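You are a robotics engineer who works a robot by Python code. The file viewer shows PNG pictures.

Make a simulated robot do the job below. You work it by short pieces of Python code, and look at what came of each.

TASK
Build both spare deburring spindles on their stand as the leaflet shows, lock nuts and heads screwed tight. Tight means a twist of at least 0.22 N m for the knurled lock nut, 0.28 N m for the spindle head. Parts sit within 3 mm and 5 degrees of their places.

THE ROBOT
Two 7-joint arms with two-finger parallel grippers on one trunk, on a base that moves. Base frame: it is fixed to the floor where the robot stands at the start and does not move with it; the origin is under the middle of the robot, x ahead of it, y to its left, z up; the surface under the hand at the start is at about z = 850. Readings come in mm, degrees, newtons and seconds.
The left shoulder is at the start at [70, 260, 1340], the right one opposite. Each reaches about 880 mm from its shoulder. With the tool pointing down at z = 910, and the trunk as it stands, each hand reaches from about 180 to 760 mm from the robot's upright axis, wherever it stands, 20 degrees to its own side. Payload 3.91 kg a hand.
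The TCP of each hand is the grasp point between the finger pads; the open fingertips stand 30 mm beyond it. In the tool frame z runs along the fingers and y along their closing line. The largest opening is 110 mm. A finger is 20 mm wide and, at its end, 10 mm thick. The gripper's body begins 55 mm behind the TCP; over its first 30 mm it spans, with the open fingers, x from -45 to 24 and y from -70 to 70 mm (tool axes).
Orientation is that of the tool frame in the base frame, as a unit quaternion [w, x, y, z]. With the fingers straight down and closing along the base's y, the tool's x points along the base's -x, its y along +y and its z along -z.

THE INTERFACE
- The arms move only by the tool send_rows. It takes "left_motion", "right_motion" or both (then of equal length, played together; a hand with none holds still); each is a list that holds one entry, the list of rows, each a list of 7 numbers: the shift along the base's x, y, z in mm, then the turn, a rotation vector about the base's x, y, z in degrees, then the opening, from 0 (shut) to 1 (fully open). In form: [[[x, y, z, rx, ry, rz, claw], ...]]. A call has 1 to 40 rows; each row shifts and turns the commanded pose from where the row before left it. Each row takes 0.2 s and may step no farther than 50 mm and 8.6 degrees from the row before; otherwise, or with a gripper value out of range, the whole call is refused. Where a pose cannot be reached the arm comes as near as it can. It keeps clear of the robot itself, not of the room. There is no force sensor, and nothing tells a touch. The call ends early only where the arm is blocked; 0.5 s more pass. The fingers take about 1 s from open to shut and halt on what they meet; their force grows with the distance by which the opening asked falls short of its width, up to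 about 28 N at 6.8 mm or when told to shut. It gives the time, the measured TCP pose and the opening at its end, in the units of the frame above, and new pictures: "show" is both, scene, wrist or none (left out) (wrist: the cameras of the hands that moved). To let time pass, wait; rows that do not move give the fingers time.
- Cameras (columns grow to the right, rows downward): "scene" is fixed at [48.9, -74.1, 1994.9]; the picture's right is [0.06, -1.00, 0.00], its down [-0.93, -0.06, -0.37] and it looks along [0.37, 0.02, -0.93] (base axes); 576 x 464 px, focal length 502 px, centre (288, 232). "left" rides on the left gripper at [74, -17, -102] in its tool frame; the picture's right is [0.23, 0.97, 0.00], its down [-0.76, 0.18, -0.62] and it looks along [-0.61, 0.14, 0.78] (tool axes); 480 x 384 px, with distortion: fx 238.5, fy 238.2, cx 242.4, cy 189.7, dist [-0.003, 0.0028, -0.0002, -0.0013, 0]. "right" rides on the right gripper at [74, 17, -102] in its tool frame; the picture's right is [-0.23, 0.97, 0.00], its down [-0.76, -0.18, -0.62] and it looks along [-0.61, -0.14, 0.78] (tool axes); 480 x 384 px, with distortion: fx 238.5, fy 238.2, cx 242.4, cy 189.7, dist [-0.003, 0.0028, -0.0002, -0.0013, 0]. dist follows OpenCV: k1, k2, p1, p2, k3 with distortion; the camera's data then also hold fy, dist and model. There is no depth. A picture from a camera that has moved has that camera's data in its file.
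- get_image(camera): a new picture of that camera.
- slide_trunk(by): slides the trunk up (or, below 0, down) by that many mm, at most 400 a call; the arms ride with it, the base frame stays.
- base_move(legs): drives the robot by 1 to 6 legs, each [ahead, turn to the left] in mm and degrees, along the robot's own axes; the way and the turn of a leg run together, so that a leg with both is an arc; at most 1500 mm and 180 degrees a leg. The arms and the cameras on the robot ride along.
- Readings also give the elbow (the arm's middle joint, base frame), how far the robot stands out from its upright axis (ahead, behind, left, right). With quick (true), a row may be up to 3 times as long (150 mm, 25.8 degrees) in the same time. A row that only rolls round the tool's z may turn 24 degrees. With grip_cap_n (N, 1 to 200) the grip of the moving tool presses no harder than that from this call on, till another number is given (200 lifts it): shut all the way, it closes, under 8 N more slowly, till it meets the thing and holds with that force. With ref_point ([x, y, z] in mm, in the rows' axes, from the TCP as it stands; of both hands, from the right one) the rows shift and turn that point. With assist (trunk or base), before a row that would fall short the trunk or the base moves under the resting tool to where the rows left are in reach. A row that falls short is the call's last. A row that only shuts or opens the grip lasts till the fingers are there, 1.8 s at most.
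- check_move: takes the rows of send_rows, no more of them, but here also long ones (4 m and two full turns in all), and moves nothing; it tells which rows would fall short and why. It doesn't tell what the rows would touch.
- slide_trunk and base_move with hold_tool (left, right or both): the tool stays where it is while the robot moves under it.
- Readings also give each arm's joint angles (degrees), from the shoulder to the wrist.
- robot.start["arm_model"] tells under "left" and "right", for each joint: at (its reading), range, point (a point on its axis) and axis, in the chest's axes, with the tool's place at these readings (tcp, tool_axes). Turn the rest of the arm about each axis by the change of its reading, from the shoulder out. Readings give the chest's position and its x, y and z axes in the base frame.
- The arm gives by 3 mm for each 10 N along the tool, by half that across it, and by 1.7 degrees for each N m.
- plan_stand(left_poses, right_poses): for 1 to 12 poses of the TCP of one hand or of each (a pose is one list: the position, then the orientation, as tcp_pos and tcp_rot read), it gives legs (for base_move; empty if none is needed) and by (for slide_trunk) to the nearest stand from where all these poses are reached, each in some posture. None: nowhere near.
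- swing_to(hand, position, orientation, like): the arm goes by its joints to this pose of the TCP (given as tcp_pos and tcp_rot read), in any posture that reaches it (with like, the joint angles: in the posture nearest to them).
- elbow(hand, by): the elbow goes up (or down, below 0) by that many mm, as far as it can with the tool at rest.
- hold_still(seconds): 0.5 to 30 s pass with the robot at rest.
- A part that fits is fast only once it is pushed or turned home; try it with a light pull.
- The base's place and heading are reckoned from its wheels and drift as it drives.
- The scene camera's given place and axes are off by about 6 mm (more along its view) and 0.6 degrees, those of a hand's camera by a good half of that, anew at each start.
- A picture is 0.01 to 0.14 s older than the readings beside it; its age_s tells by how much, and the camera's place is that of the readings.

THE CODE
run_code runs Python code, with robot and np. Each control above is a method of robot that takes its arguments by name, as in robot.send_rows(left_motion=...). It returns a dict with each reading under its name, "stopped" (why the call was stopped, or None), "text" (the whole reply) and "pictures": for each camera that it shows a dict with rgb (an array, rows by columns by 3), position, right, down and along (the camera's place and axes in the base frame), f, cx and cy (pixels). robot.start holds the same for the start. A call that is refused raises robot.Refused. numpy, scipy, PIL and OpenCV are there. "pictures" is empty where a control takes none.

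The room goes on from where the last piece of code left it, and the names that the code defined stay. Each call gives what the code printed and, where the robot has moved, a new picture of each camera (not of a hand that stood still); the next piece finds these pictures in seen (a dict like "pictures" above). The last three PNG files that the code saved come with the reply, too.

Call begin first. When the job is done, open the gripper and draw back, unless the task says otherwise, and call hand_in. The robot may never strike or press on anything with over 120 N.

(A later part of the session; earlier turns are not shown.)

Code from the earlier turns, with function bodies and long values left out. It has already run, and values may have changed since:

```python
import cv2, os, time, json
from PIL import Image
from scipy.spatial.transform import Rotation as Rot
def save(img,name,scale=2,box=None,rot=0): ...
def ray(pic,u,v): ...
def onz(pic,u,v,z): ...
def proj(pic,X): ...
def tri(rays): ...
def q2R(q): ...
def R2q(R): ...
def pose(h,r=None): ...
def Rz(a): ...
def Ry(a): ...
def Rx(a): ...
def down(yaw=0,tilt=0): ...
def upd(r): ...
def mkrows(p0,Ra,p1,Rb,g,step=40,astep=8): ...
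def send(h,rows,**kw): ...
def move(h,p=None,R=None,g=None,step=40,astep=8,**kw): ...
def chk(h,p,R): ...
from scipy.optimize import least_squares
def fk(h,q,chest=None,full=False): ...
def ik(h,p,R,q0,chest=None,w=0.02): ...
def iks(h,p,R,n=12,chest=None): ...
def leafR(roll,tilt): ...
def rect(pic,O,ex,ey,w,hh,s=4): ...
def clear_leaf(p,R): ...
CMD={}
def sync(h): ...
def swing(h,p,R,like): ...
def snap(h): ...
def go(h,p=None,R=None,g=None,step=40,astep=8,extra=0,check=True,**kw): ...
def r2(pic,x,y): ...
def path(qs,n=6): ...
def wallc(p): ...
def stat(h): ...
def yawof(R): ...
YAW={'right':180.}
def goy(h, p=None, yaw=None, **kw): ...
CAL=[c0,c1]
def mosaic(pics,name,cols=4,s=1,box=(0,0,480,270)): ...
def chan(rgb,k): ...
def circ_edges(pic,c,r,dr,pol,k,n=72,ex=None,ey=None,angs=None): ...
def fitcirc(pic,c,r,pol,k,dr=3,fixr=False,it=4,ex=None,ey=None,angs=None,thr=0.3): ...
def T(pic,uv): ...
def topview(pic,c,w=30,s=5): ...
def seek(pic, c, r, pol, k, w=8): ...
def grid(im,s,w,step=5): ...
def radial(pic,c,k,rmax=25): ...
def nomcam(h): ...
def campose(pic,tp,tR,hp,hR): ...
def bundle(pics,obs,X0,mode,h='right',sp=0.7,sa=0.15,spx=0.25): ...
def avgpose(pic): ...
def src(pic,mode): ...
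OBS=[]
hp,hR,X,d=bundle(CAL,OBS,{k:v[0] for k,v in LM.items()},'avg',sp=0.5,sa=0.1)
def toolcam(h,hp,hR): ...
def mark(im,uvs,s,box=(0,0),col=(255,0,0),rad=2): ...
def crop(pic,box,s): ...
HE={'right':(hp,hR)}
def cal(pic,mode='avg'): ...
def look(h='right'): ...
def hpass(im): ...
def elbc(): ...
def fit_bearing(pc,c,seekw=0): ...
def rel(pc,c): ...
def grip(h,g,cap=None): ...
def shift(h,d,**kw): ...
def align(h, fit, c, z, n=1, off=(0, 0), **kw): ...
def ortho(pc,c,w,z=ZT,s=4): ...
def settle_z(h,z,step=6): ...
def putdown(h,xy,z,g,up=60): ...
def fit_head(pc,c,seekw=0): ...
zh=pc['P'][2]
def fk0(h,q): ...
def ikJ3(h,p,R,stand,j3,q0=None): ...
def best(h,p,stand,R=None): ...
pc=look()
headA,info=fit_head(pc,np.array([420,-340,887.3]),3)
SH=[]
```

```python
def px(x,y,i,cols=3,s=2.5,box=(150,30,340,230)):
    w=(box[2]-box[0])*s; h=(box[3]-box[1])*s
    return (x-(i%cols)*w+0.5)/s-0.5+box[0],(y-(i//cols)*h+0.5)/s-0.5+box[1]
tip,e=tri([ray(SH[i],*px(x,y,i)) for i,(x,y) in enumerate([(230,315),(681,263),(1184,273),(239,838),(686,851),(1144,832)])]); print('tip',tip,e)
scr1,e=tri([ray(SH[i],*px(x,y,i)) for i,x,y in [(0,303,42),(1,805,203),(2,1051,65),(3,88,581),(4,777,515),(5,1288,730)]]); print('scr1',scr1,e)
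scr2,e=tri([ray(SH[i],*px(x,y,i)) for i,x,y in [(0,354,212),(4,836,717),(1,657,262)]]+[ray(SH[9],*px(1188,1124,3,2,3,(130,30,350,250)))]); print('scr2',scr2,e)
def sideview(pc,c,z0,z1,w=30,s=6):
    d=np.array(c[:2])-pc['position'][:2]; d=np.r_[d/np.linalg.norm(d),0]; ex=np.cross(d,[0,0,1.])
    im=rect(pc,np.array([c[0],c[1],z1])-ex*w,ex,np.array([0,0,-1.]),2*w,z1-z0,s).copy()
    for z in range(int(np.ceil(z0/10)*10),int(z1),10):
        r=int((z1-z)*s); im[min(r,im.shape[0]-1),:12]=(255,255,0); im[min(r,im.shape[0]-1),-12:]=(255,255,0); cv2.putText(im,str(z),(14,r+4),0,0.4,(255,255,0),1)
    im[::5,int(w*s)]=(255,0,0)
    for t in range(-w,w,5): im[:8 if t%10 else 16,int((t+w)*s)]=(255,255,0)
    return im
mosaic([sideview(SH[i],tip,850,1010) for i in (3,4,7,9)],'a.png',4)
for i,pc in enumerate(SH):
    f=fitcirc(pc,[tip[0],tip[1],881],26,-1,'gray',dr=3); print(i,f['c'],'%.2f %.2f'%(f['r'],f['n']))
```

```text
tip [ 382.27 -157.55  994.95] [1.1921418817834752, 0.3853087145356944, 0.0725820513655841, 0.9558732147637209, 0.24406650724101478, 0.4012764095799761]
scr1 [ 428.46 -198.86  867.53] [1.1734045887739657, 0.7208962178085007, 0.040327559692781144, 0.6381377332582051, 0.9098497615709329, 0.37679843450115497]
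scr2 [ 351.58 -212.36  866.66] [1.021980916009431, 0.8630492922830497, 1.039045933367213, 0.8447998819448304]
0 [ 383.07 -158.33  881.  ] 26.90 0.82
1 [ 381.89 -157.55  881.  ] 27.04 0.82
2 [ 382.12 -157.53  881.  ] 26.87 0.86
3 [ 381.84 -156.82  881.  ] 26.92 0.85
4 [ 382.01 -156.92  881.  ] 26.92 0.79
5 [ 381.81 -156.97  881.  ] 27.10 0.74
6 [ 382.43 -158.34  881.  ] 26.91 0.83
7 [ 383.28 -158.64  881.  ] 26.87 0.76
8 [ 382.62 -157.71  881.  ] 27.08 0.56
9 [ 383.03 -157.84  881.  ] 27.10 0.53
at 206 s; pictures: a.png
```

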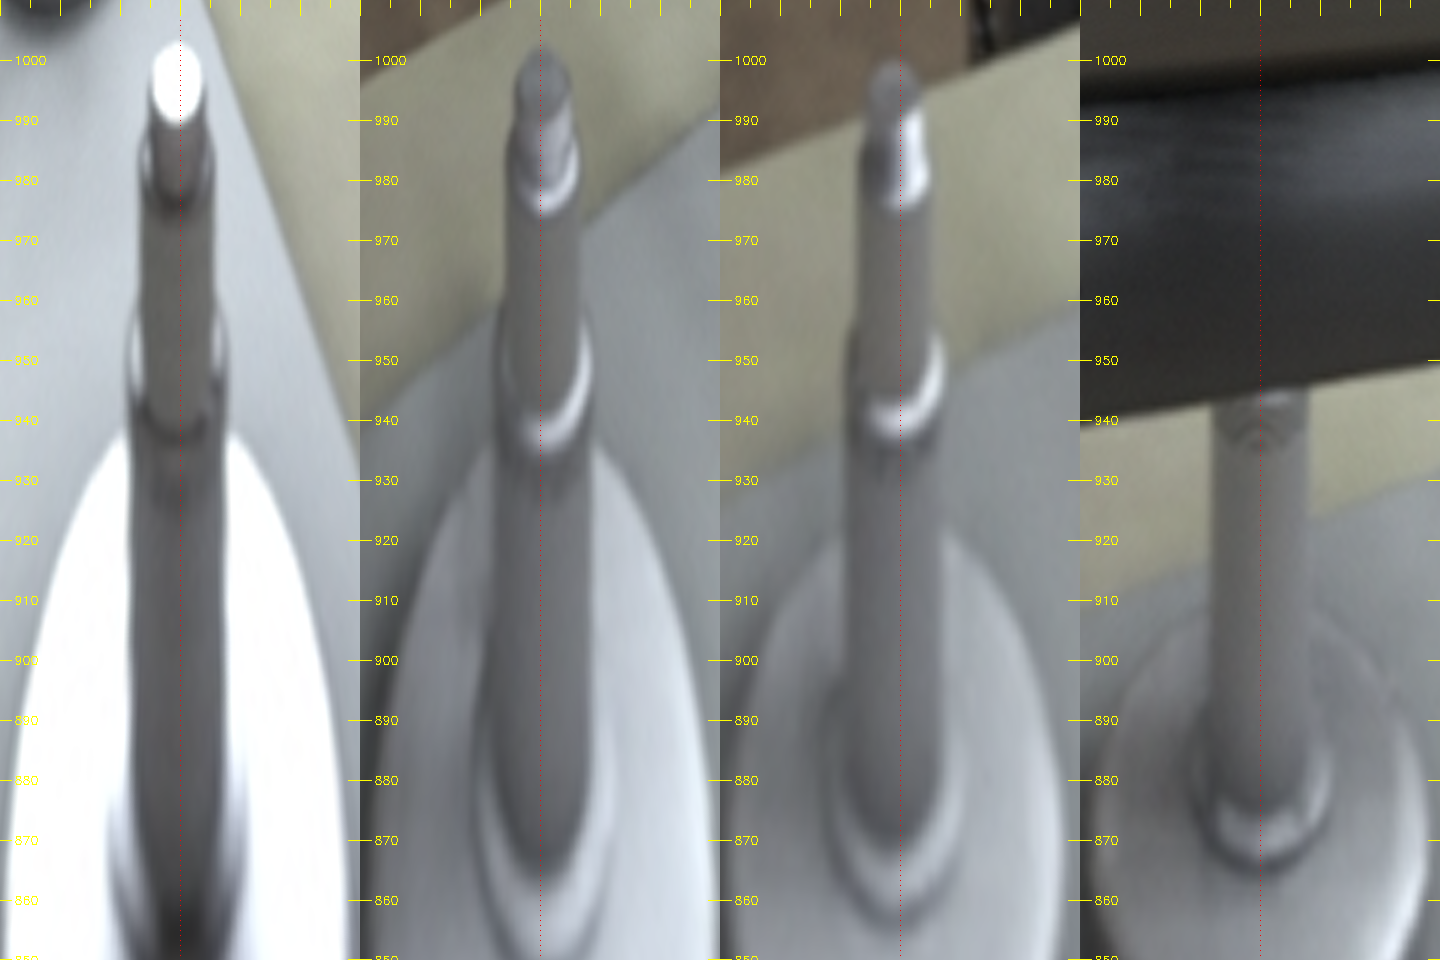

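```python
n1=len(SH)
for p,y in [([400,-90,1045],180),([358,-20,1045],180),([358,-20,1010],180),([358,-20,1010],270),([358,-20,1045],270),([358,-20,1045],90),([358,-20,1010],90),([358,-20,1045],130),([400,-20,1045],180)]:
    goy('right',p,y); SH.append(look()); stat('right')
mosaic(SH[n1:],'a.png',3,1)
mosaic(SH[n1+1:n1+7],'b.png',3,2.5,(150,30,340,230))
```

```text
right [ 401.4  -88.3 1046.1] z [ 0.  0. -1.] yaw -179.9 gap 109.9 J [89.0, 23.8, -114.0, 132.5, -71.9, -17.0, 15.2] elb-wall 229 cz 1406.7
right [ 359.6  -20.3 1047.1] z [ 0.  0. -1.] yaw -179.9 gap 109.9 J [90.0, 7.6, -116.2, 134.8, -70.6, -18.3, 33.1] elb-wall 329 cz 1406.7
right [ 360.9  -19.4 1011.1] z [-0.  0. -1.] yaw -179.9 gap 109.9 J [85.9, 7.5, -119.3, 130.4, -68.8, -22.2, 28.8] elb-wall 328 cz 1403.6
right [ 359.   -18.9 1012.1] z [-0. -0. -1.] yaw -89.9 gap 109.9 J [86.0, 6.9, -120.1, 130.1, -68.3, -22.2, -60.8] elb-wall 331 cz 1408.1
right [ 359.2  -19.4 1044.7] z [-0. -0. -1.] yaw -90.0 gap 109.9 J [90.5, 6.6, -117.3, 134.4, -69.4, -18.2, -56.4] elb-wall 333 cz 1407.8
right [ 360.4  -20.1 1046.7] z [ 0. -0. -1.] yaw 90.0 gap 109.9 J [94.0, 6.0, -118.3, 136.0, -67.1, -16.8, 124.9] elb-wall 339 cz 1394.6
right [ 359.5  -21.  1011.3] z [ 0. -0. -1.] yaw 90.2 gap 109.9 J [88.6, 6.4, -120.8, 131.7, -66.8, -21.1, 120.4] elb-wall 336 cz 1394.7
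right [ 359.8  -21.3 1046. ] z [ 0.  0. -1.] yaw 130.2 gap 109.9 J [93.5, 6.3, -117.7, 136.2, -67.8, -16.9, 84.8] elb-wall 335 cz 1393.9
right [ 400.2  -20.3 1047. ] z [-0.    0.01 -1.  ] yaw -179.8 gap 109.9 J [92.8, 10.3, -117.1, 127.8, -66.4, -13.7, 22.9] elb-wall 312 cz 1403.3
at 223 s; pictures: scene, right, a.png, b.png
```

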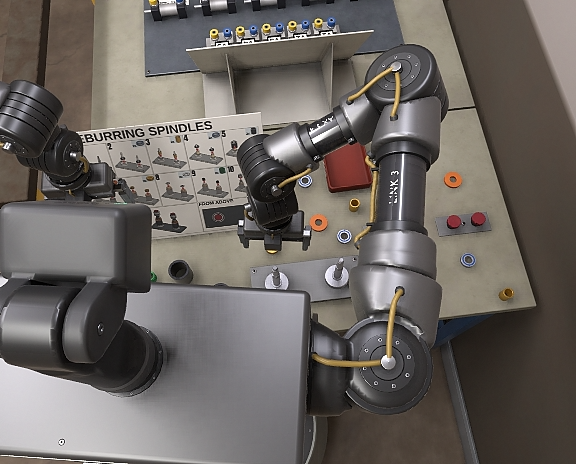

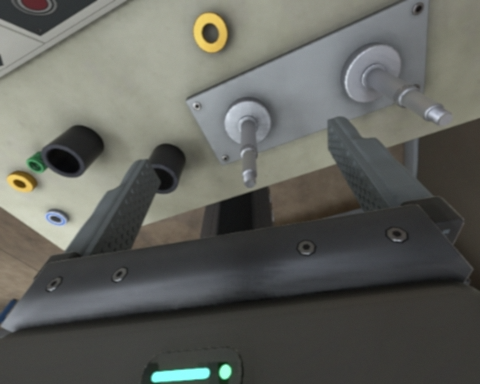

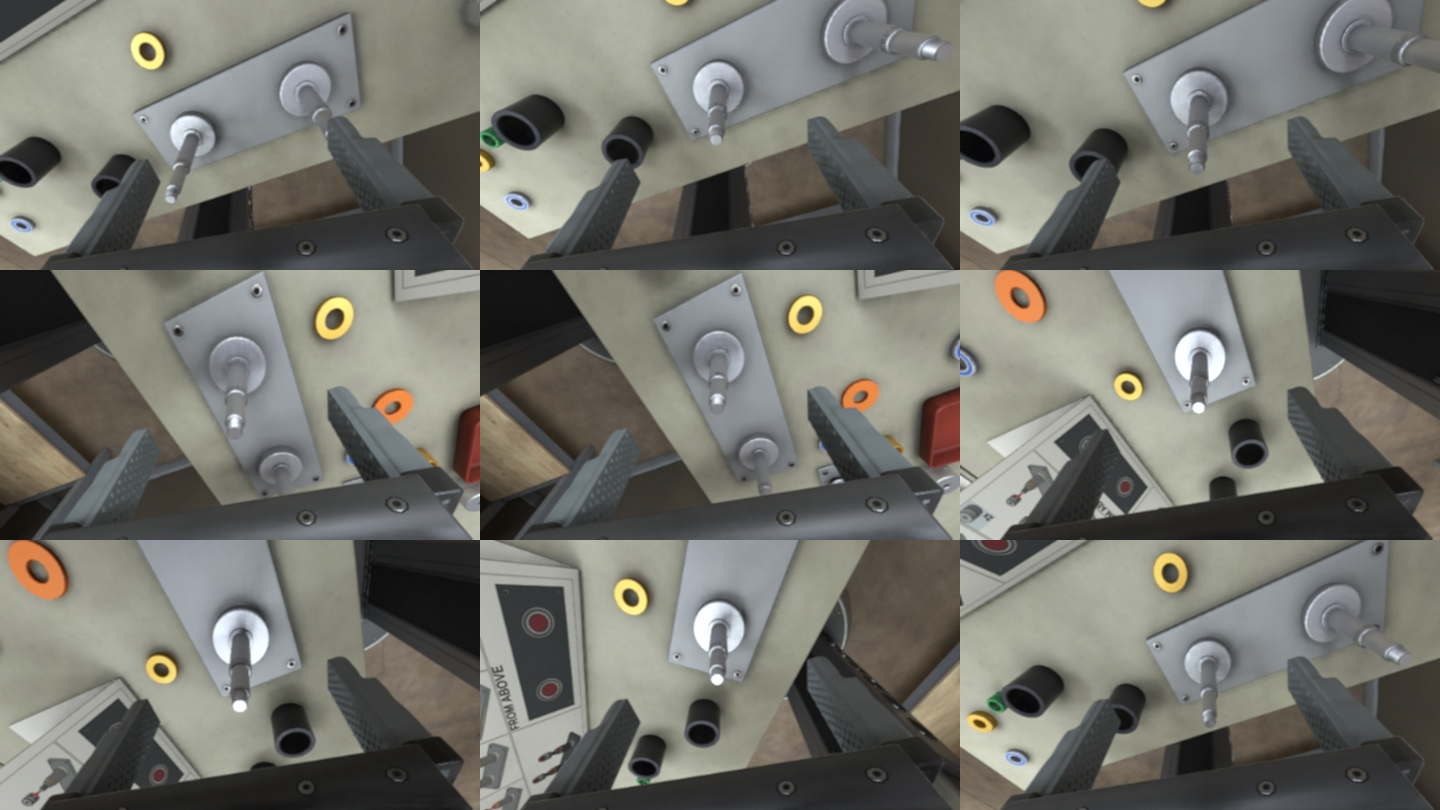

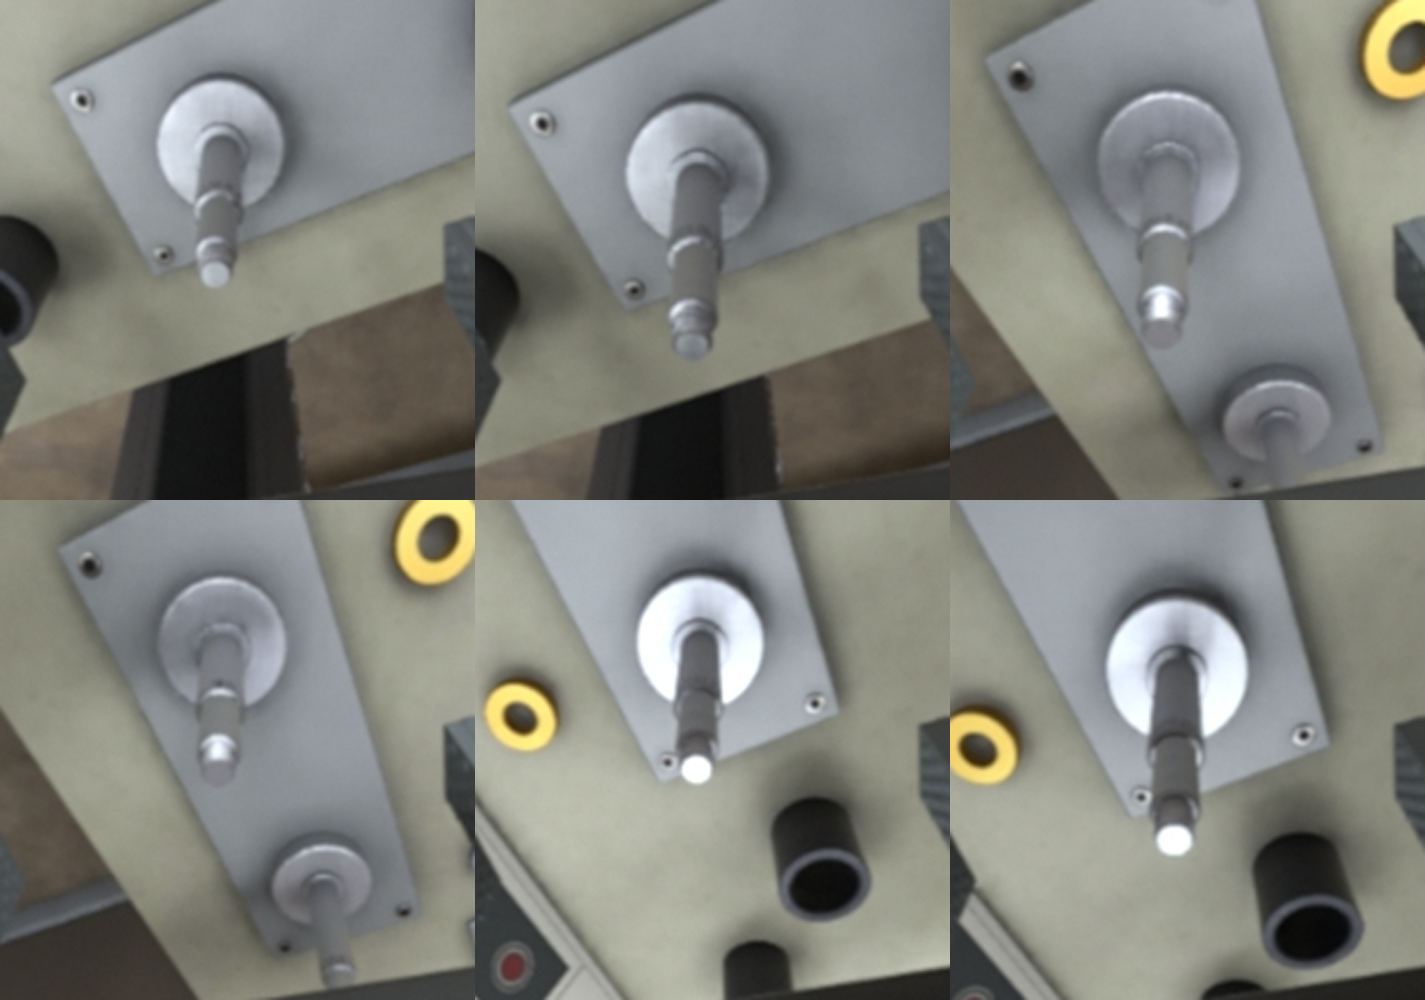

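```python
L6=SH[n1+1:n1+7]
tipL,e=tri([ray(L6[i],*px(x,y,i)) for i,(x,y) in enumerate([(215,274),(692,344),(1160,332),(218,770),(696,769),(1174,840)])]); print('tipL',tipL,np.array(e))
scr3,e=tri([ray(L6[i],*px(x,y,i)) for i,x,y in [(0,82,100),(1,543,123),(4,667,762),(5,1141,797)]]); print(scr3,np.array(e))
scr4,e=tri([ray(L6[i],*px(x,y,i)) for i,x,y in [(0,164,255),(1,633,289),(2,1019,77),(3,90,566),(4,815,703),(5,1304,735)]]); print(scr4,np.array(e))
def fingermask(pc):
    m=np.zeros(pc['rgb'].shape[:2],np.uint8); g=pc['gap']/2
    for sg in (-1,1):
        pts=[[x,sg*y,z] for x in(-11,11) for y,z in [(g-1,31),(g+11,31),(g+12,12),(g+16,12),(g+28,-55),(g-1,-55)]]
        uv=proj(pc,pc['P']+np.array(pts)@pc['R'].T); cv2.fillConvexPoly(m,cv2.convexHull(uv.astype(np.int32)),1)
    a,b=((0,266),(480,197)) if pc['hand']=='right' else ((0,186),(480,266))
    cv2.fillConvexPoly(m,np.array([a,b,(480,384),(0,384)],np.int32),1)
    return cv2.dilate(m,np.ones((5,5),np.uint8))
def blob(pc,c,w=2.5,mask=None):
    uv=proj(pc,c)[0]; H,W=pc['rgb'].shape[:2]
    if not(8<uv[0]<W-8 and 8<uv[1]<H-8): return None
    if mask is not None and mask[int(uv[1]),int(uv[0])]: return None
    s=8; im=rect(pc,np.array(c)+[8,8,0],np.array([0,-1.,0]),np.array([-1.,0,0]),16,16,s).astype(np.float32).mean(2)
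    g=cv2.GaussianBlur(im,(0,0),0.9*s)-cv2.GaussianBlur(im,(0,0),2.0*s)
    k=int(w*s); sub=g[8*s-k:8*s+k+1,8*s-k:8*s+k+1]; i,j=np.unravel_index(sub.argmin(),sub.shape)
    if min(i,j)==0 or max(i,j)==2*k or sub.min()>-6: return None
    # a screw is a dark dot with no darker thing near
    cc=np.array(c)+[-(i-k)/s,-(j-k)/s,0]
    return dict(c=cc,uv=proj(pc,cc)[0],v=sub.min())
MAP={'s1':scr1,'s2':scr2,'s3':scr3,'s4':scr4,'fR':np.array([382.3,-157.5,880.5]),'fL':np.r_[tipL[:2],880.5],'tR':tip,'tL':tipL}
def occl_shaft(pc,c,rad=12):
    o=pc['position']; d=c-o
    for t in (MAP['tR'],MAP['tL']):
        zs=np.linspace(max(c[2]+3,880),TOPZ,40); pts=o+((zs-o[2])/d[2])[:,None]*d
        if np.linalg.norm(pts[:,:2]-t[:2],axis=1).min()<rad: return True
    return False
TOPZ=1000
def detect(pc,names,rad=12):
    m=fingermask(pc); out={}
    for nm in names:
        c=MAP[nm]; uv=proj(pc,c)[0]
        if not(12<uv[0]<468 and 12<uv[1]<370) or m[int(uv[1]),int(uv[0])]: continue
        if nm[0]=='s':
            if occl_shaft(pc,c,rad): continue
            f=blob(pc,c,mask=m)
        elif nm[0]=='f':
            f=fitcirc(pc,c,27,-1,'gray',dr=2.5)
            if f is not None and (f['n']<0.7 or abs(f['r']-27)>0.4): f=None
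        elif nm[0]=='t':
            f=fitcirc(pc,c,4.2,-1,'gray',dr=1.5)
            if f is not None and (f['n']<0.9 or pc['rgb'][int(f['uv'][1]),int(f['uv'][0])].mean()<190): f=None
        if f is not None: out[nm]=f
    return out
OB2=[]
for i,pc in enumerate(SH):
    D=detect(pc,MAP); print(i,' '.join('%s %s'%(k,(f['c']-MAP[k])[:2]) for k,f in D.items()))
    OB2+=[(i,k,f['uv']) for k,f in D.items()]
for i,(x,y) in enumerate([(230,315),(681,263),(1184,273),(239,838),(686,851),(1144,832)]):
    if not any(o[0]==i and o[1]=='tR' for o in OB2): OB2.append((i,'tR',np.array(px(x,y,i))))
for i,(x,y) in enumerate([(215,274),(692,344),(1160,332),(218,770),(696,769),(1174,840)]):
    if not any(o[0]==i+n1+1 and o[1]=='tL' for o in OB2): OB2.append((i+n1+1,'tL',np.array(px(x,y,i))))
t0=time.time()
hp2,hR2,X2,d2=bundle(CAL+SH,OBS+[(i+len(CAL),k,uv) for i,k,uv in OB2],{**X,**MAP},'avg',sp=0.5,sa=0.1,spx=0.25); print(X2,time.time()-t0)
```

```text
tipL [358.47 -19.47 995.51] [0.73 0.82 0.31 0.56 0.56 0.63]
[388.13  34.13 868.75] [0.56 0.67 0.78 0.77]
[312.02  21.48 867.83] [0.36 0.27 0.42 0.8  0.25 0.8 ]
0 s1 [ 0.5  -0.88] s2 [ 0.62 -0.88] s3 [ 0.75 -1.88] fR [ 0.6 -0.8] fL [ 0.91 -2.24]
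1 s1 [-0.12 -0.75] fR [-0.46 -0.18]
2 s1 [-0.12 -0.12] s2 [0.38 0.62] s3 [ 0.75 -0.62] s4 [ 0.   -0.38] fR [-0.14  0.11] fL [ 0.36 -1.03] tR [-0.06  0.21]
3 s1 [-0.25  0.5 ] s2 [0.25 1.25] s3 [ 0.25 -0.5 ] s4 [-0.75  0.38] fR [-0.43  0.85] tR [-0.34  1.24]
4 s1 [-0.25  0.75] s2 [-0.38  0.88] s3 [-0.25 -0.25] fR [-0.46  0.63]
5 s1 [-0.12 -0.12] fR [-0.54  0.39]
6 s1 [ 0. -1.] s2 [ 0.   -0.75] s3 [ 0.62 -1.88] fR [-0.01 -0.79] fL [ 0.31 -1.98]
7 s1 [ 0.12 -1.25] s2 [ 0.   -1.12] s3 [ 1.12 -2.12] fR [ 0.73 -1.1 ]
8 s1 [-0.38 -0.12] s2 [-1.   -0.12] s3 [ 0.62 -1.  ]
9 s1 [0.   0.12] s2 [-0.25  0.38] s3 [ 1.62 -2.38]
10 s1 [-0.25  0.5 ] s2 [-0.38  0.5 ] s3 [ 0.5  -0.25] fR [-0.18  0.92] fL [ 0.53 -0.55] tL [-0.21 -0.42]
11 s3 [0.   0.88] s4 [-0.5   0.62] fL [-0.18  0.38]
12 s3 [-0.12 -0.12] s4 [-0.5  0. ] fL [-0.15 -0.41]
13 s1 [ 0.38 -0.25] s2 [ 0.38 -0.62] s3 [0.62 1.12] s4 [0.12 0.88] fL [0.41 0.46]
14 s1 [ 0.62 -0.38] s2 [ 0.75 -0.5 ] s3 [0.5 0.5] s4 [0.12 0.12] fL [ 0.34 -0.12]
15 s4 [0.5  0.12] fL [0.26 0.02] tL [0.55 0.18]
16 s4 [-0.62  0.  ] fL [-0.71  0.14] tL [-0.58  0.25]
17 s3 [0.38 0.12] s4 [0. 0.] fL [ 0.13 -0.2 ] tL [-0.14 -0.  ]
18 s3 [-0.12  0.12] s4 [-0.75 -0.38] fR [-0.72  0.8 ] fL [-0.17 -0.21]
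avg cost 50.6 he [-1.72  3.37  0.68 -0.16 -0.22  0.15] sd [0.36 0.23 0.72 0.04 0.07 0.1 ] px rms 0.10 pose rms [0.28 0.39 0.28 0.04 0.03 0.03]
{'headA': array([ 708.75, -343.95,  886.64]), 'bearB': array([ 789.82, -315.81,  861.1 ]), 'orB': array([ 649.72, -461.72,  858.29]), 's1': array([ 428.43, -199.15,  866.94]), 's2': array([ 351.74, -212.17,  867.26]), 's3': array([388.48,  35.07, 866.42]), 's4': array([311.42,  22.1 , 866.14]), 'fR': array([ 381.9 , -157.3 ,  879.01]), 'fL': array([358.36, -19.39, 878.67]), 'tR': array([ 382.18, -157.39,  994.57]), 'tL': array([358.35, -19.41, 995.05])} 74.79847264289856
at 223 s; pictures: none, as the robot has not moved
```

```python
HE['right']=(hp2,hR2)
for k in MAP: MAP[k]=X2[k].copy()
AX={'R':np.array([382.1,-157.35]),'L':np.array([358.35,-19.4])}
def locate(pc,names=('s1','s2','s3','s4','fR','fL'),rad=12,verbose=False):
    D=detect(pc,names,rad); h=pc['hand']
    if len(D)==0: 
        pc=dict(pc); pc['nlm']=0; return pc
    P0,R0_=pc['P'],pc['R']
    def mk(x):
        R=Rot.from_rotvec(np.radians(x[3:])).as_matrix()@R0_; q=campose(pc,P0+x[:3],R,*HE[h]); q['P']=P0+x[:3]; q['R']=R; return q
    def f(x):
        q=mk(x); return np.r_[np.ravel([(proj(q,MAP[k])[0]-v['uv'])/0.2 for k,v in D.items()]),x[:3]/0.5,x[3:]/0.08]
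    s=least_squares(f,np.zeros(6),loss='soft_l1',f_scale=1.5); q=mk(s.x); q['nlm']=len(D)
    if verbose: print('   loc',list(D),s.x,'res px',np.abs(s.fun[:2*len(D)]*0.2).max().round(2))
    return q
def lean(psi,th=25): return Rz(psi-180)@Ry(-th)@down(180)
def align2(h,fit,c,ct,z,**kw):
    # put the part's top centre c on the tool point ct (sideways), TCP at true height z
    pc=look(h); c,info=fit(pc,c); d=c-(pc['P']+pc['R']@ct); d[2]=z-pc['P'][2]
    print('  part',c,'shift',d,np.array(info))
    if np.linalg.norm(d[:2])>8: raise RuntimeError('part not where expected')
    shift(h,d,**kw); return c
goy('right',[490,-175,1050],180,g=0.48); goy('right',[494,-185,1040],270)
pc=look(); bearB,info=fit_bearing(pc,np.array([494,-175,861.5]),6); print(bearB,info)
CTB=np.array([-2.9,0,24.0]); R=lean(270); off=R@CTB
go('right',np.r_[bearB[:2]-off[:2],1000],R); stat('right')
go('right',np.r_[bearB[:2]-off[:2],915],R,step=20); stat('right')
c=align2('right',lambda pc,c:fit_bearing(pc,c,3),bearB,CTB,897,step=10)
pc=look(); mosaic([pc],'a.png',1,2)
```

```text
[ 488.22 -175.97  861.5 ] (np.float64(15.14), np.float64(11.06), np.float64(1.0), np.float64(1.0))
right [ 488.7 -185.3 1000.6] z [-0.    0.42 -0.91] yaw -89.8 gap 53.1 J [88.6, 51.3, -123.7, 109.7, -37.0, 3.2, -127.5] elb-wall 95 cz 1398.6
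right [ 489.3 -182.1  916.2] z [-0.01  0.42 -0.91] yaw -89.7 gap 53.1 J [76.7, 46.1, -124.7, 98.0, -28.5, 2.6, -134.0] elb-wall 118 cz 1403.0
  part [ 488.59 -175.61  861.5 ] shift [ -1.08  -1.59 -19.4 ] [14.74 11.46  1.    1.  ]
at 231 s; pictures: scene, right, a.png
```

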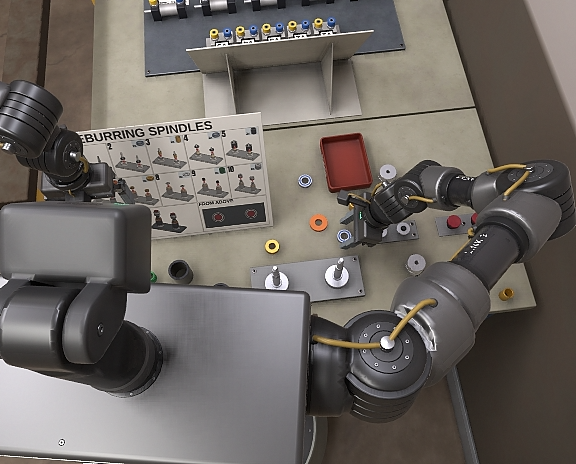

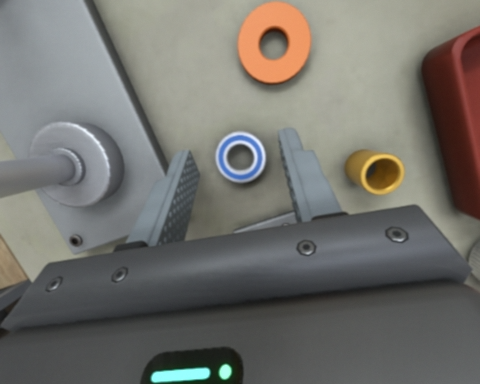

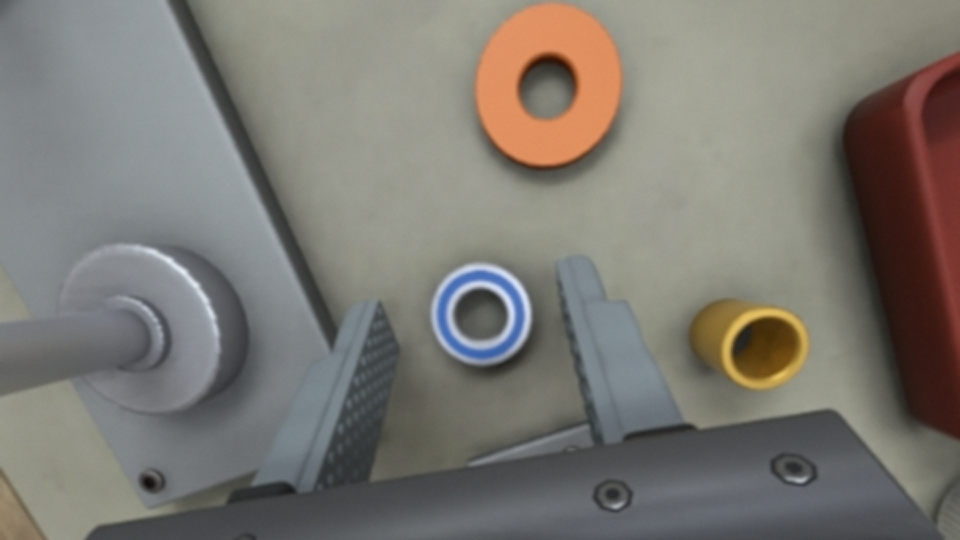

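```python
c=align2('right',fit_bearing,c,CTB,888,step=5)
c=align2('right',fit_bearing,c,CTB,884.2,step=3)
pc=look(); c,info=fit_bearing(pc,c); print(pc['P'],rel(pc,c))
print(grip('right',0))
pc=look(); c,info=fit_bearing(pc,c); ct=rel(pc,c); ax=pc['R'].T@np.array([0,0,1.]); print(pc['P'],ct,ax,info)
shift('right',[0,0,30],step=10)
def inhand(pc,ct,ax,specs):
    # specs: list of (r,pol,chan,dr)
    a=pc['R']@ax; ex=np.cross(pc['R'][:,1],a); ex/=np.linalg.norm(ex); ey=np.cross(a,ex)
    c=pc['P']+pc['R']@ct; fs=[]
    for r,pol,k,dr in specs:
        f=fitcirc(pc,c,r,pol,k,dr=dr,ex=ex,ey=ey)
        if f is not None: fs.append(f)
    w=np.array([f['n']**6 for f in fs]); c=sum(wi*f['c'] for wi,f in zip(w,fs))/w.sum()
    return rel(pc,c),np.array([[f['r'],f['n']] for f in fs]).ravel()
SB=[(15,-1,'blue',2),(11.2,1,'blue',1.5)]
pc2=look(); print(inhand(pc2,ct,ax,SB),pc2['gap'])
mosaic([pc,pc2],'a.png',2,4,(150,90,330,230))
```

```text
part [ 488.15 -175.34  861.5 ] shift [ 0.24  0.72 -9.09] [14.66 11.42  1.    1.  ]
  part [ 488.69 -176.06  861.5 ] shift [ 0.36  1.15 -4.23] [14.63 11.5   1.    1.  ]
[ 488.9  -182.15  883.97] [-3.35  0.14 23.25]
33.2
[ 488.44 -182.97  884.29] [-3.46 -0.14 23.54] [ 0.42 -0.   -0.91] (np.float64(14.62), np.float64(11.52), np.float64(1.0), np.float64(1.0))
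(array([-3.47, -0.15, 23.54]), array([14.65,  1.  , 11.47,  1.  ])) 33.2
at 235 s; pictures: scene, right, a.png
```

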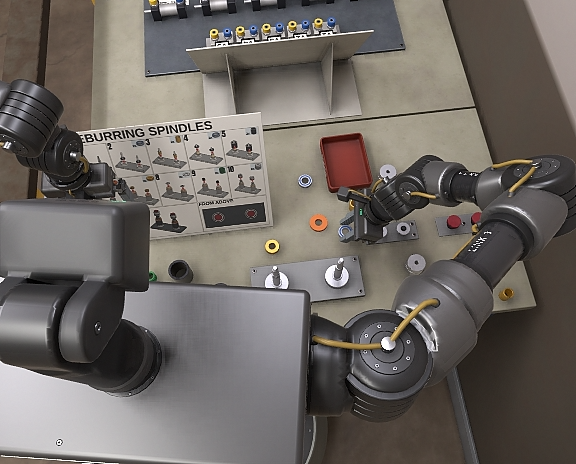

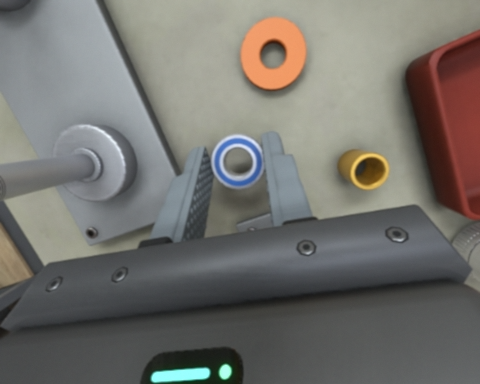

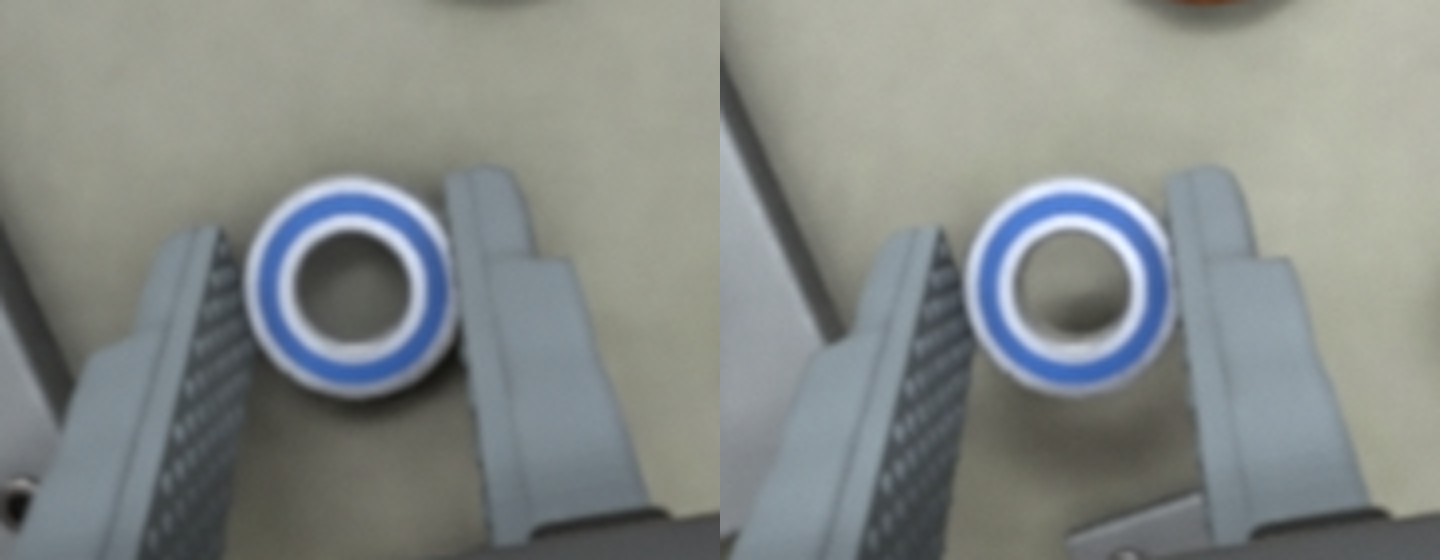

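```python
HOLD=dict(ct=ct,ax=ax,h=10.,specs=SB)
def partpos(pc): return pc['P']+pc['R']@HOLD['ct']
def servo(h,xy,zb,n=3,tol=0.3,names=('s1','s2','s3','s4','fR','fL'),rad=12,meas=True,fixz=True,step=5,gain=1.0):
    # centre the held part on xy with its underside at zb
    for i in range(n+1):
        pc=locate(look(h),names,rad); s=''
        if meas:
            c2,info=inhand(pc,HOLD['ct'],HOLD['ax'],HOLD['specs']); s='slip %s %s'%(c2-HOLD['ct'],info)
        p=partpos(pc); d=np.r_[xy,zb+HOLD['h']]-p
        print('  bottom z %.1f err %s lm %d'%(p[2]-HOLD['h'],-d[:2],pc['nlm']),s,'lag',pc['P']-CMD[h][0])
        if not fixz: d[2]=0
        if i==n or (np.linalg.norm(d[:2])<tol and abs(d[2])<1): break
        d[:2]*=gain
        shift(h,d,step=step,check=False)
    return pc
def overshaft(h,xy,zb,R=None,**kw):
    R=CMD[h][1] if R is None else R
    return go(h,np.r_[xy,zb+HOLD['h']]-R@HOLD['ct'],R,**kw)
shift('right',[0,0,130],step=30)
overshaft('right',AX['R'],1012); stat('right')
pc=servo('right',AX['R'],1000)
mosaic([pc],'a.png',1,4,(120,60,380,240))
```

```text
right [ 382.8 -164.  1047. ] z [-0.01  0.42 -0.91] yaw -89.7 gap 33.2 J [90.7, 58.7, -124.9, 133.5, -39.8, -11.6, -118.7] elb-wall 71 cz 1407.9
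  bottom z 1014.7 err [0.97 0.59] lm 2 slip [ 0.01 -0.    0.01] [14.62  1.   11.5   1.  ] lag [1.06 0.54 2.65]
  bottom z 999.9 err [ 0.61 -0.61] lm 1 slip [ 0.02 -0.02  0.01] [14.61  1.   11.5   1.  ] lag [ 1.63 -0.05  2.52]
  bottom z 998.9 err [-0.21  0.11] lm 1 slip [ 0.02 -0.01  0.01] [14.61  1.   11.52  1.  ] lag [1.41 0.07 1.48]
  bottom z 1000.3 err [ 0.29 -0.13] lm 1 slip [ 0.02 -0.01  0.01] [14.62  1.   11.5   1.  ] lag [ 1.75 -0.12  1.74]
at 239 s; pictures: scene, right, a.png
```

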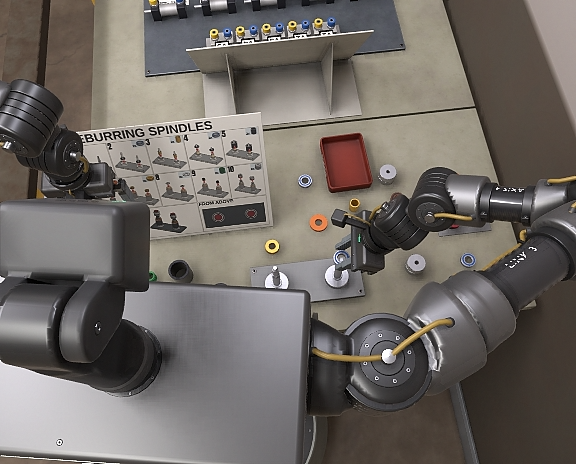

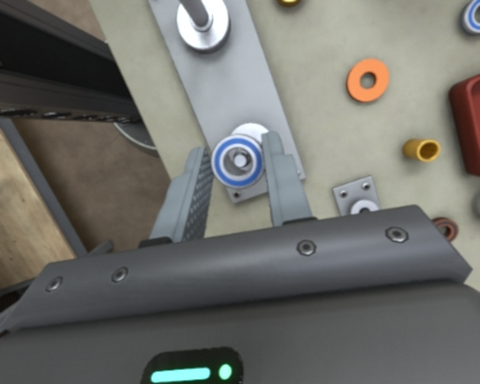

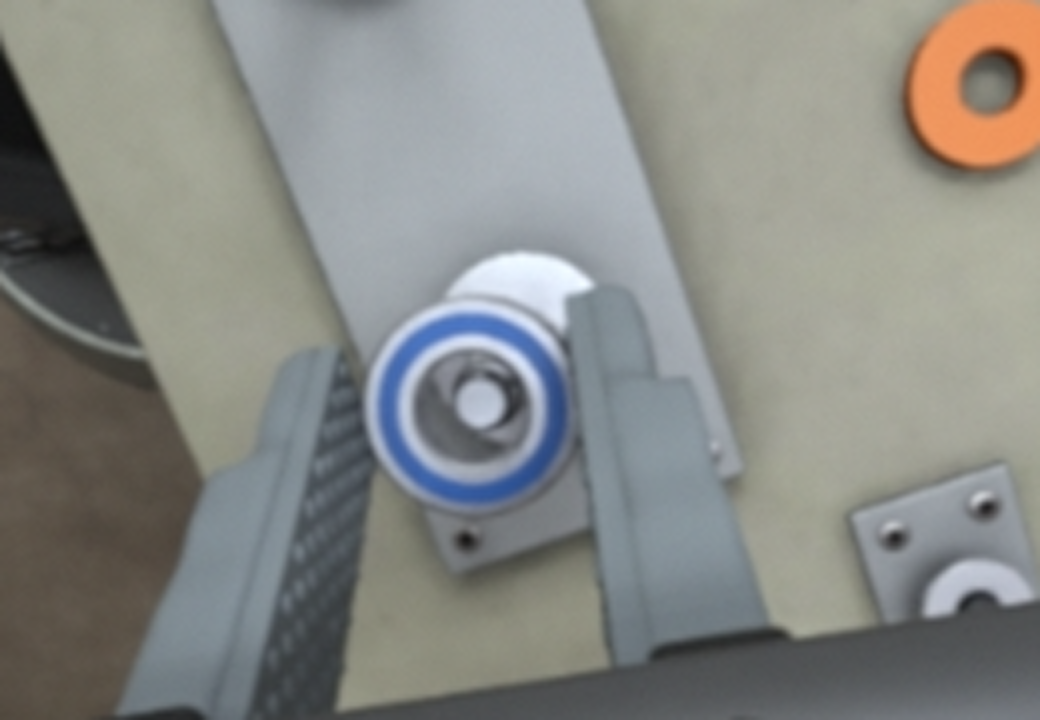

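```python
NR=('s1','s2','s3','s4','fR','fL','tR')
shift('right',[0,0,-15],step=5); pc=servo('right',AX['R'],985,names=NR,n=2); a=pc
f=fitcirc(pc,MAP['tR'],4.2,-1,'gray',dr=1.5); print(f['c']-partpos(pc),f['r'],f['n'])
shift('right',[0,0,-30],step=5); pc=servo('right',AX['R'],954,names=NR,n=3,tol=0.25)
f=fitcirc(pc,MAP['tR'],4.2,-1,'gray',dr=1.5); print(f['c']-partpos(pc),f['r'],f['n'])
mosaic([a,pc],'a.png',2,4,(150,90,330,230))
```

```text
bottom z 985.5 err [0.14 0.29] lm 2 slip [ 0.01 -0.    0.01] [14.62  1.   11.51  1.  ] lag [1.59 0.34 1.97]
  bottom z 984.9 err [-0.48 -0.6 ] lm 1 slip [ 0.02 -0.01  0.01] [14.61  1.   11.5   1.  ] lag [ 1.1  -0.3   1.89]
  bottom z 984.7 err [0.19 1.1 ] lm 2 slip [ 0.02 -0.01  0.01] [14.6  1.  11.5  1. ] lag [1.31 0.83 1.63]
[-0.2  -1.29 -0.16] 4.044816796284028 0.9583333333333334
  bottom z 954.9 err [-0.47  1.24] lm 1 slip [-0.05 -0.03 -0.02] [14.65  0.92 11.57  0.83] lag [0.65 0.96 1.8 ]
  bottom z 953.8 err [1.12 1.03] lm 2 slip [-0.04 -0.05 -0.02] [14.65  0.92 11.57  0.85] lag [1.78 2.03 1.63]
  bottom z 954.4 err [ 0.3  -0.22] lm 2 slip [-0.03 -0.04 -0.01] [14.62  1.   11.57  0.92] lag [2.08 1.83 2.05]
  bottom z 954.3 err [-0.14 -0.1 ] lm 2 slip [-0.01 -0.04 -0.01] [14.62  1.   11.57  0.96] lag [1.95 1.72 2.36]
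[ 0.15 -0.03 30.25] 3.9595988668454143 0.9027777777777778
at 244 s; pictures: scene, right, a.png
```

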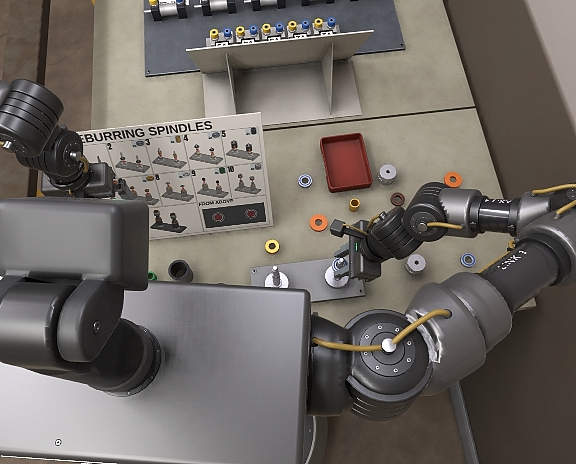

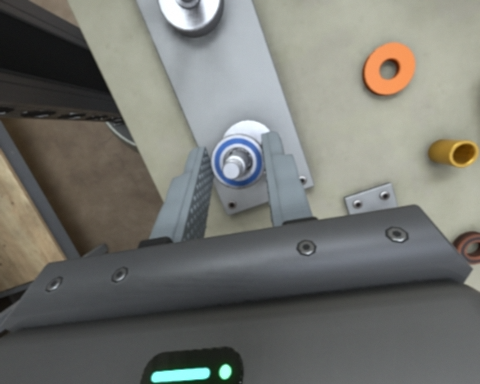

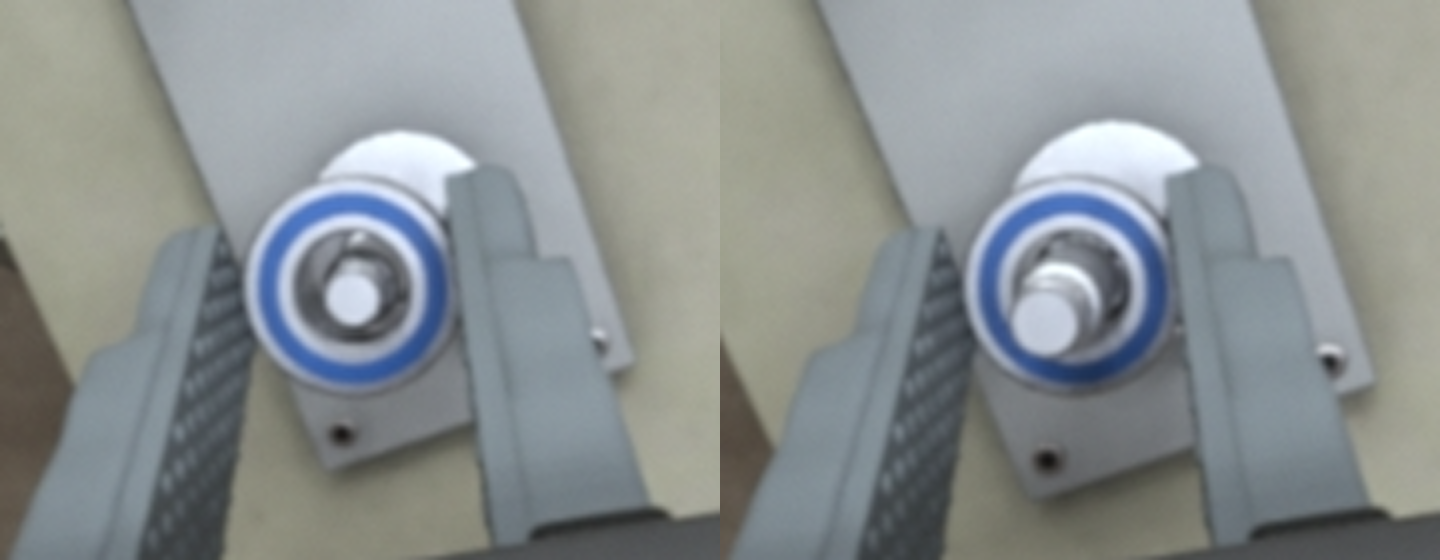

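```python
def probe(h,xy,dzs,names=('s1','s2','s3','s4','fR','fL'),rad=12,maxslip=0.8,maxlag=2.2,corr=0.0,meas=True):
    pc=locate(look(h),names,rad); lag0=pc['P'][2]-CMD[h][0][2]; e=partpos(pc)[:2]-xy
    for dz in dzs:
        shift(h,[*(-corr*e),-dz],step=4,check=False); pc=locate(look(h),names,rad); sl=np.zeros(3); info=''
        if meas:
            c2,info=inhand(pc,HOLD['ct'],HOLD['ax'],HOLD['specs']); sl=c2-HOLD['ct']
        p=partpos(pc); e=p[:2]-xy; lag=pc['P'][2]-CMD[h][0][2]-lag0
        print('  bottom z %.1f err %s lm %d slip %s lag %.1f gap %.1f'%(p[2]-HOLD['h'],e,pc['nlm'],sl,lag,pc['gap']),info)
        if np.linalg.norm(sl)>maxslip or lag>maxlag: print('  -> contact'); return pc,False
    return pc,True
pc,ok=probe('right',AX['R'],[3,3,3,3,5,8],NR)
mosaic([pc],'a.png',1,4,(120,60,380,240))
```

```text
bottom z 951.7 err [-1.19 -0.83] lm 1 slip [-0.04 -0.03 -0.02] lag 0.4 gap 33.2 [14.62  1.   11.6   0.9 ]
  bottom z 947.4 err [-0.41 -0.84] lm 1 slip [-0.03 -0.04 -0.01] lag -1.0 gap 32.9 [14.67  0.88 11.55  0.82]
  bottom z 944.6 err [-0.44 -0.88] lm 1 slip [-0.04 -0.05 -0.02] lag -0.8 gap 32.9 [14.65  0.86 11.56  0.81]
  bottom z 942.4 err [-0.73 -0.5 ] lm 1 slip [-0.04 -0.03 -0.02] lag 0.0 gap 32.9 [14.65  0.82 11.56  0.76]
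  bottom z 936.9 err [-0.69 -0.48] lm 1 slip [-0.03 -0.04 -0.01] lag -0.4 gap 32.9 [14.67  0.78 11.58  0.75]
  bottom z 928.5 err [-0.5  -0.95] lm 1 slip [-0.01 -0.02 -0.01] lag -0.8 gap 32.9 [14.64  0.76 11.57  0.75]
at 248 s; pictures: scene, right, a.png
```

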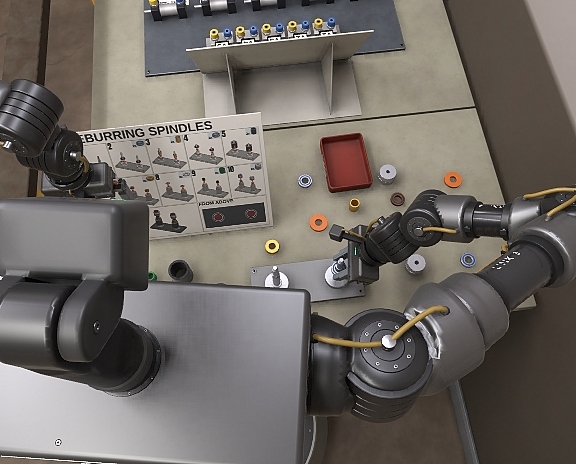

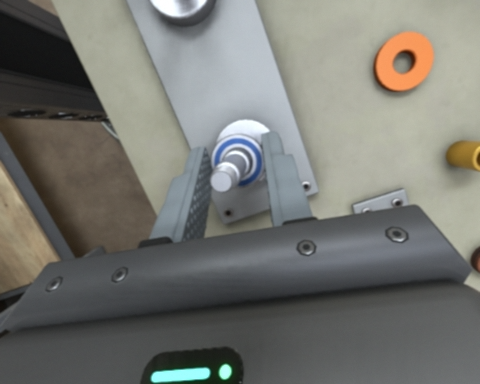

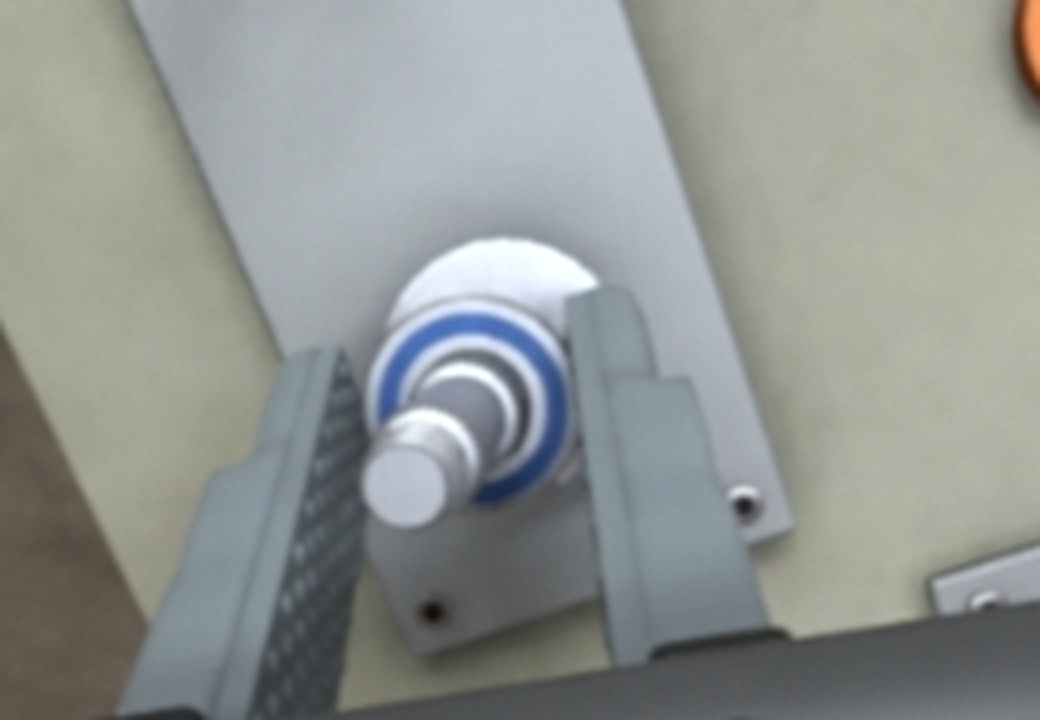

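```python
tc=toolcam('right',*HE['right']); o,d=ray(tc,225,235); print('body edge',o+d*(-55-o[2])/d[2])
pc,ok=probe('right',AX['R'],[10,10,8,6],NR,corr=0.3,maxslip=1.2); a=pc
mosaic([pc],'a.png',1,4,(120,100,380,300))
```

```text
body edge [ 20.67   3.13 -55.  ]
  bottom z 918.7 err [-0.32 -0.46] lm 0 slip [-0.   -0.04 -0.  ] lag 0.2 gap 32.9 [14.66  0.75 11.58  0.69]
  bottom z 908.8 err [-0.36 -0.08] lm 0 slip [-0.05 -0.08 -0.02] lag 0.3 gap 32.9 [14.7   0.71 11.59  0.65]
  bottom z 901.5 err [-0.92 -0.65] lm 0 slip [-0.03 -0.04 -0.01] lag 0.9 gap 32.9 [14.71  0.68 11.59  0.64]
  bottom z 894.3 err [-0.72 -0.56] lm 0 slip [-0.06 -0.07 -0.03] lag -0.2 gap 32.9 [14.68  0.69 11.62  0.64]
at 252 s; pictures: scene, right, a.png
```

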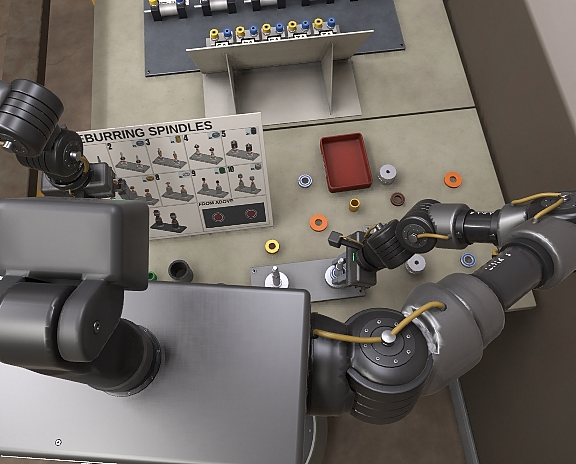

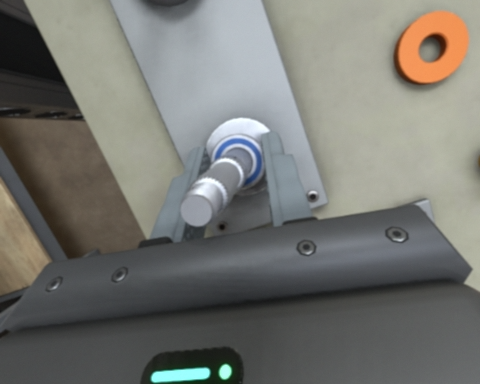

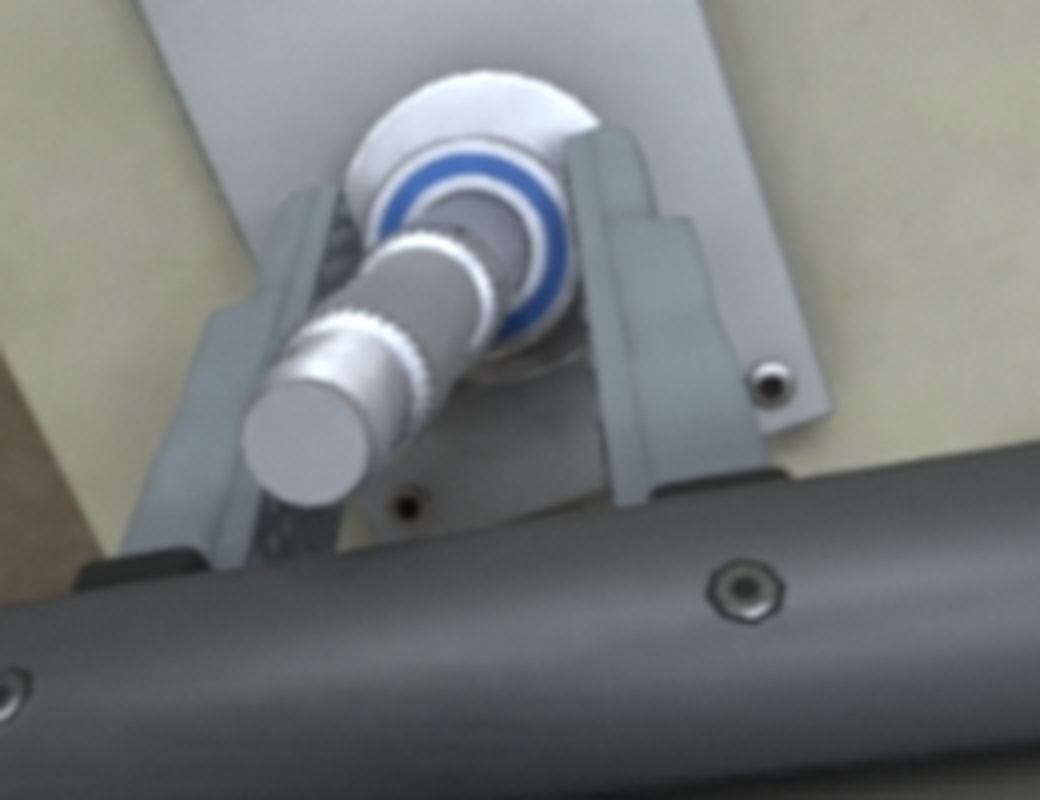

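```python
pc,ok=probe('right',AX['R'],[6,3,2,1.5,1.5,1.5,1.5],NR,corr=0.0,maxslip=1.0,maxlag=1.8)
mosaic([pc],'a.png',1,4,(120,100,380,300))
```

```text
bottom z 888.7 err [-0.67 -1.11] lm 0 slip [-0.07 -0.08 -0.03] lag 0.4 gap 32.9 [14.71  0.68 11.62  0.65]
  bottom z 886.3 err [-0.28 -0.23] lm 0 slip [-0.03 -0.05 -0.02] lag 1.0 gap 32.9 [14.67  0.68 11.57  0.65]
  bottom z 886.0 err [-0.51 -0.36] lm 0 slip [-0.06 -0.07 -0.03] lag 2.7 gap 32.9 [14.69  0.68 11.6   0.64]
  -> contact
at 253 s; pictures: scene, right, a.png
```

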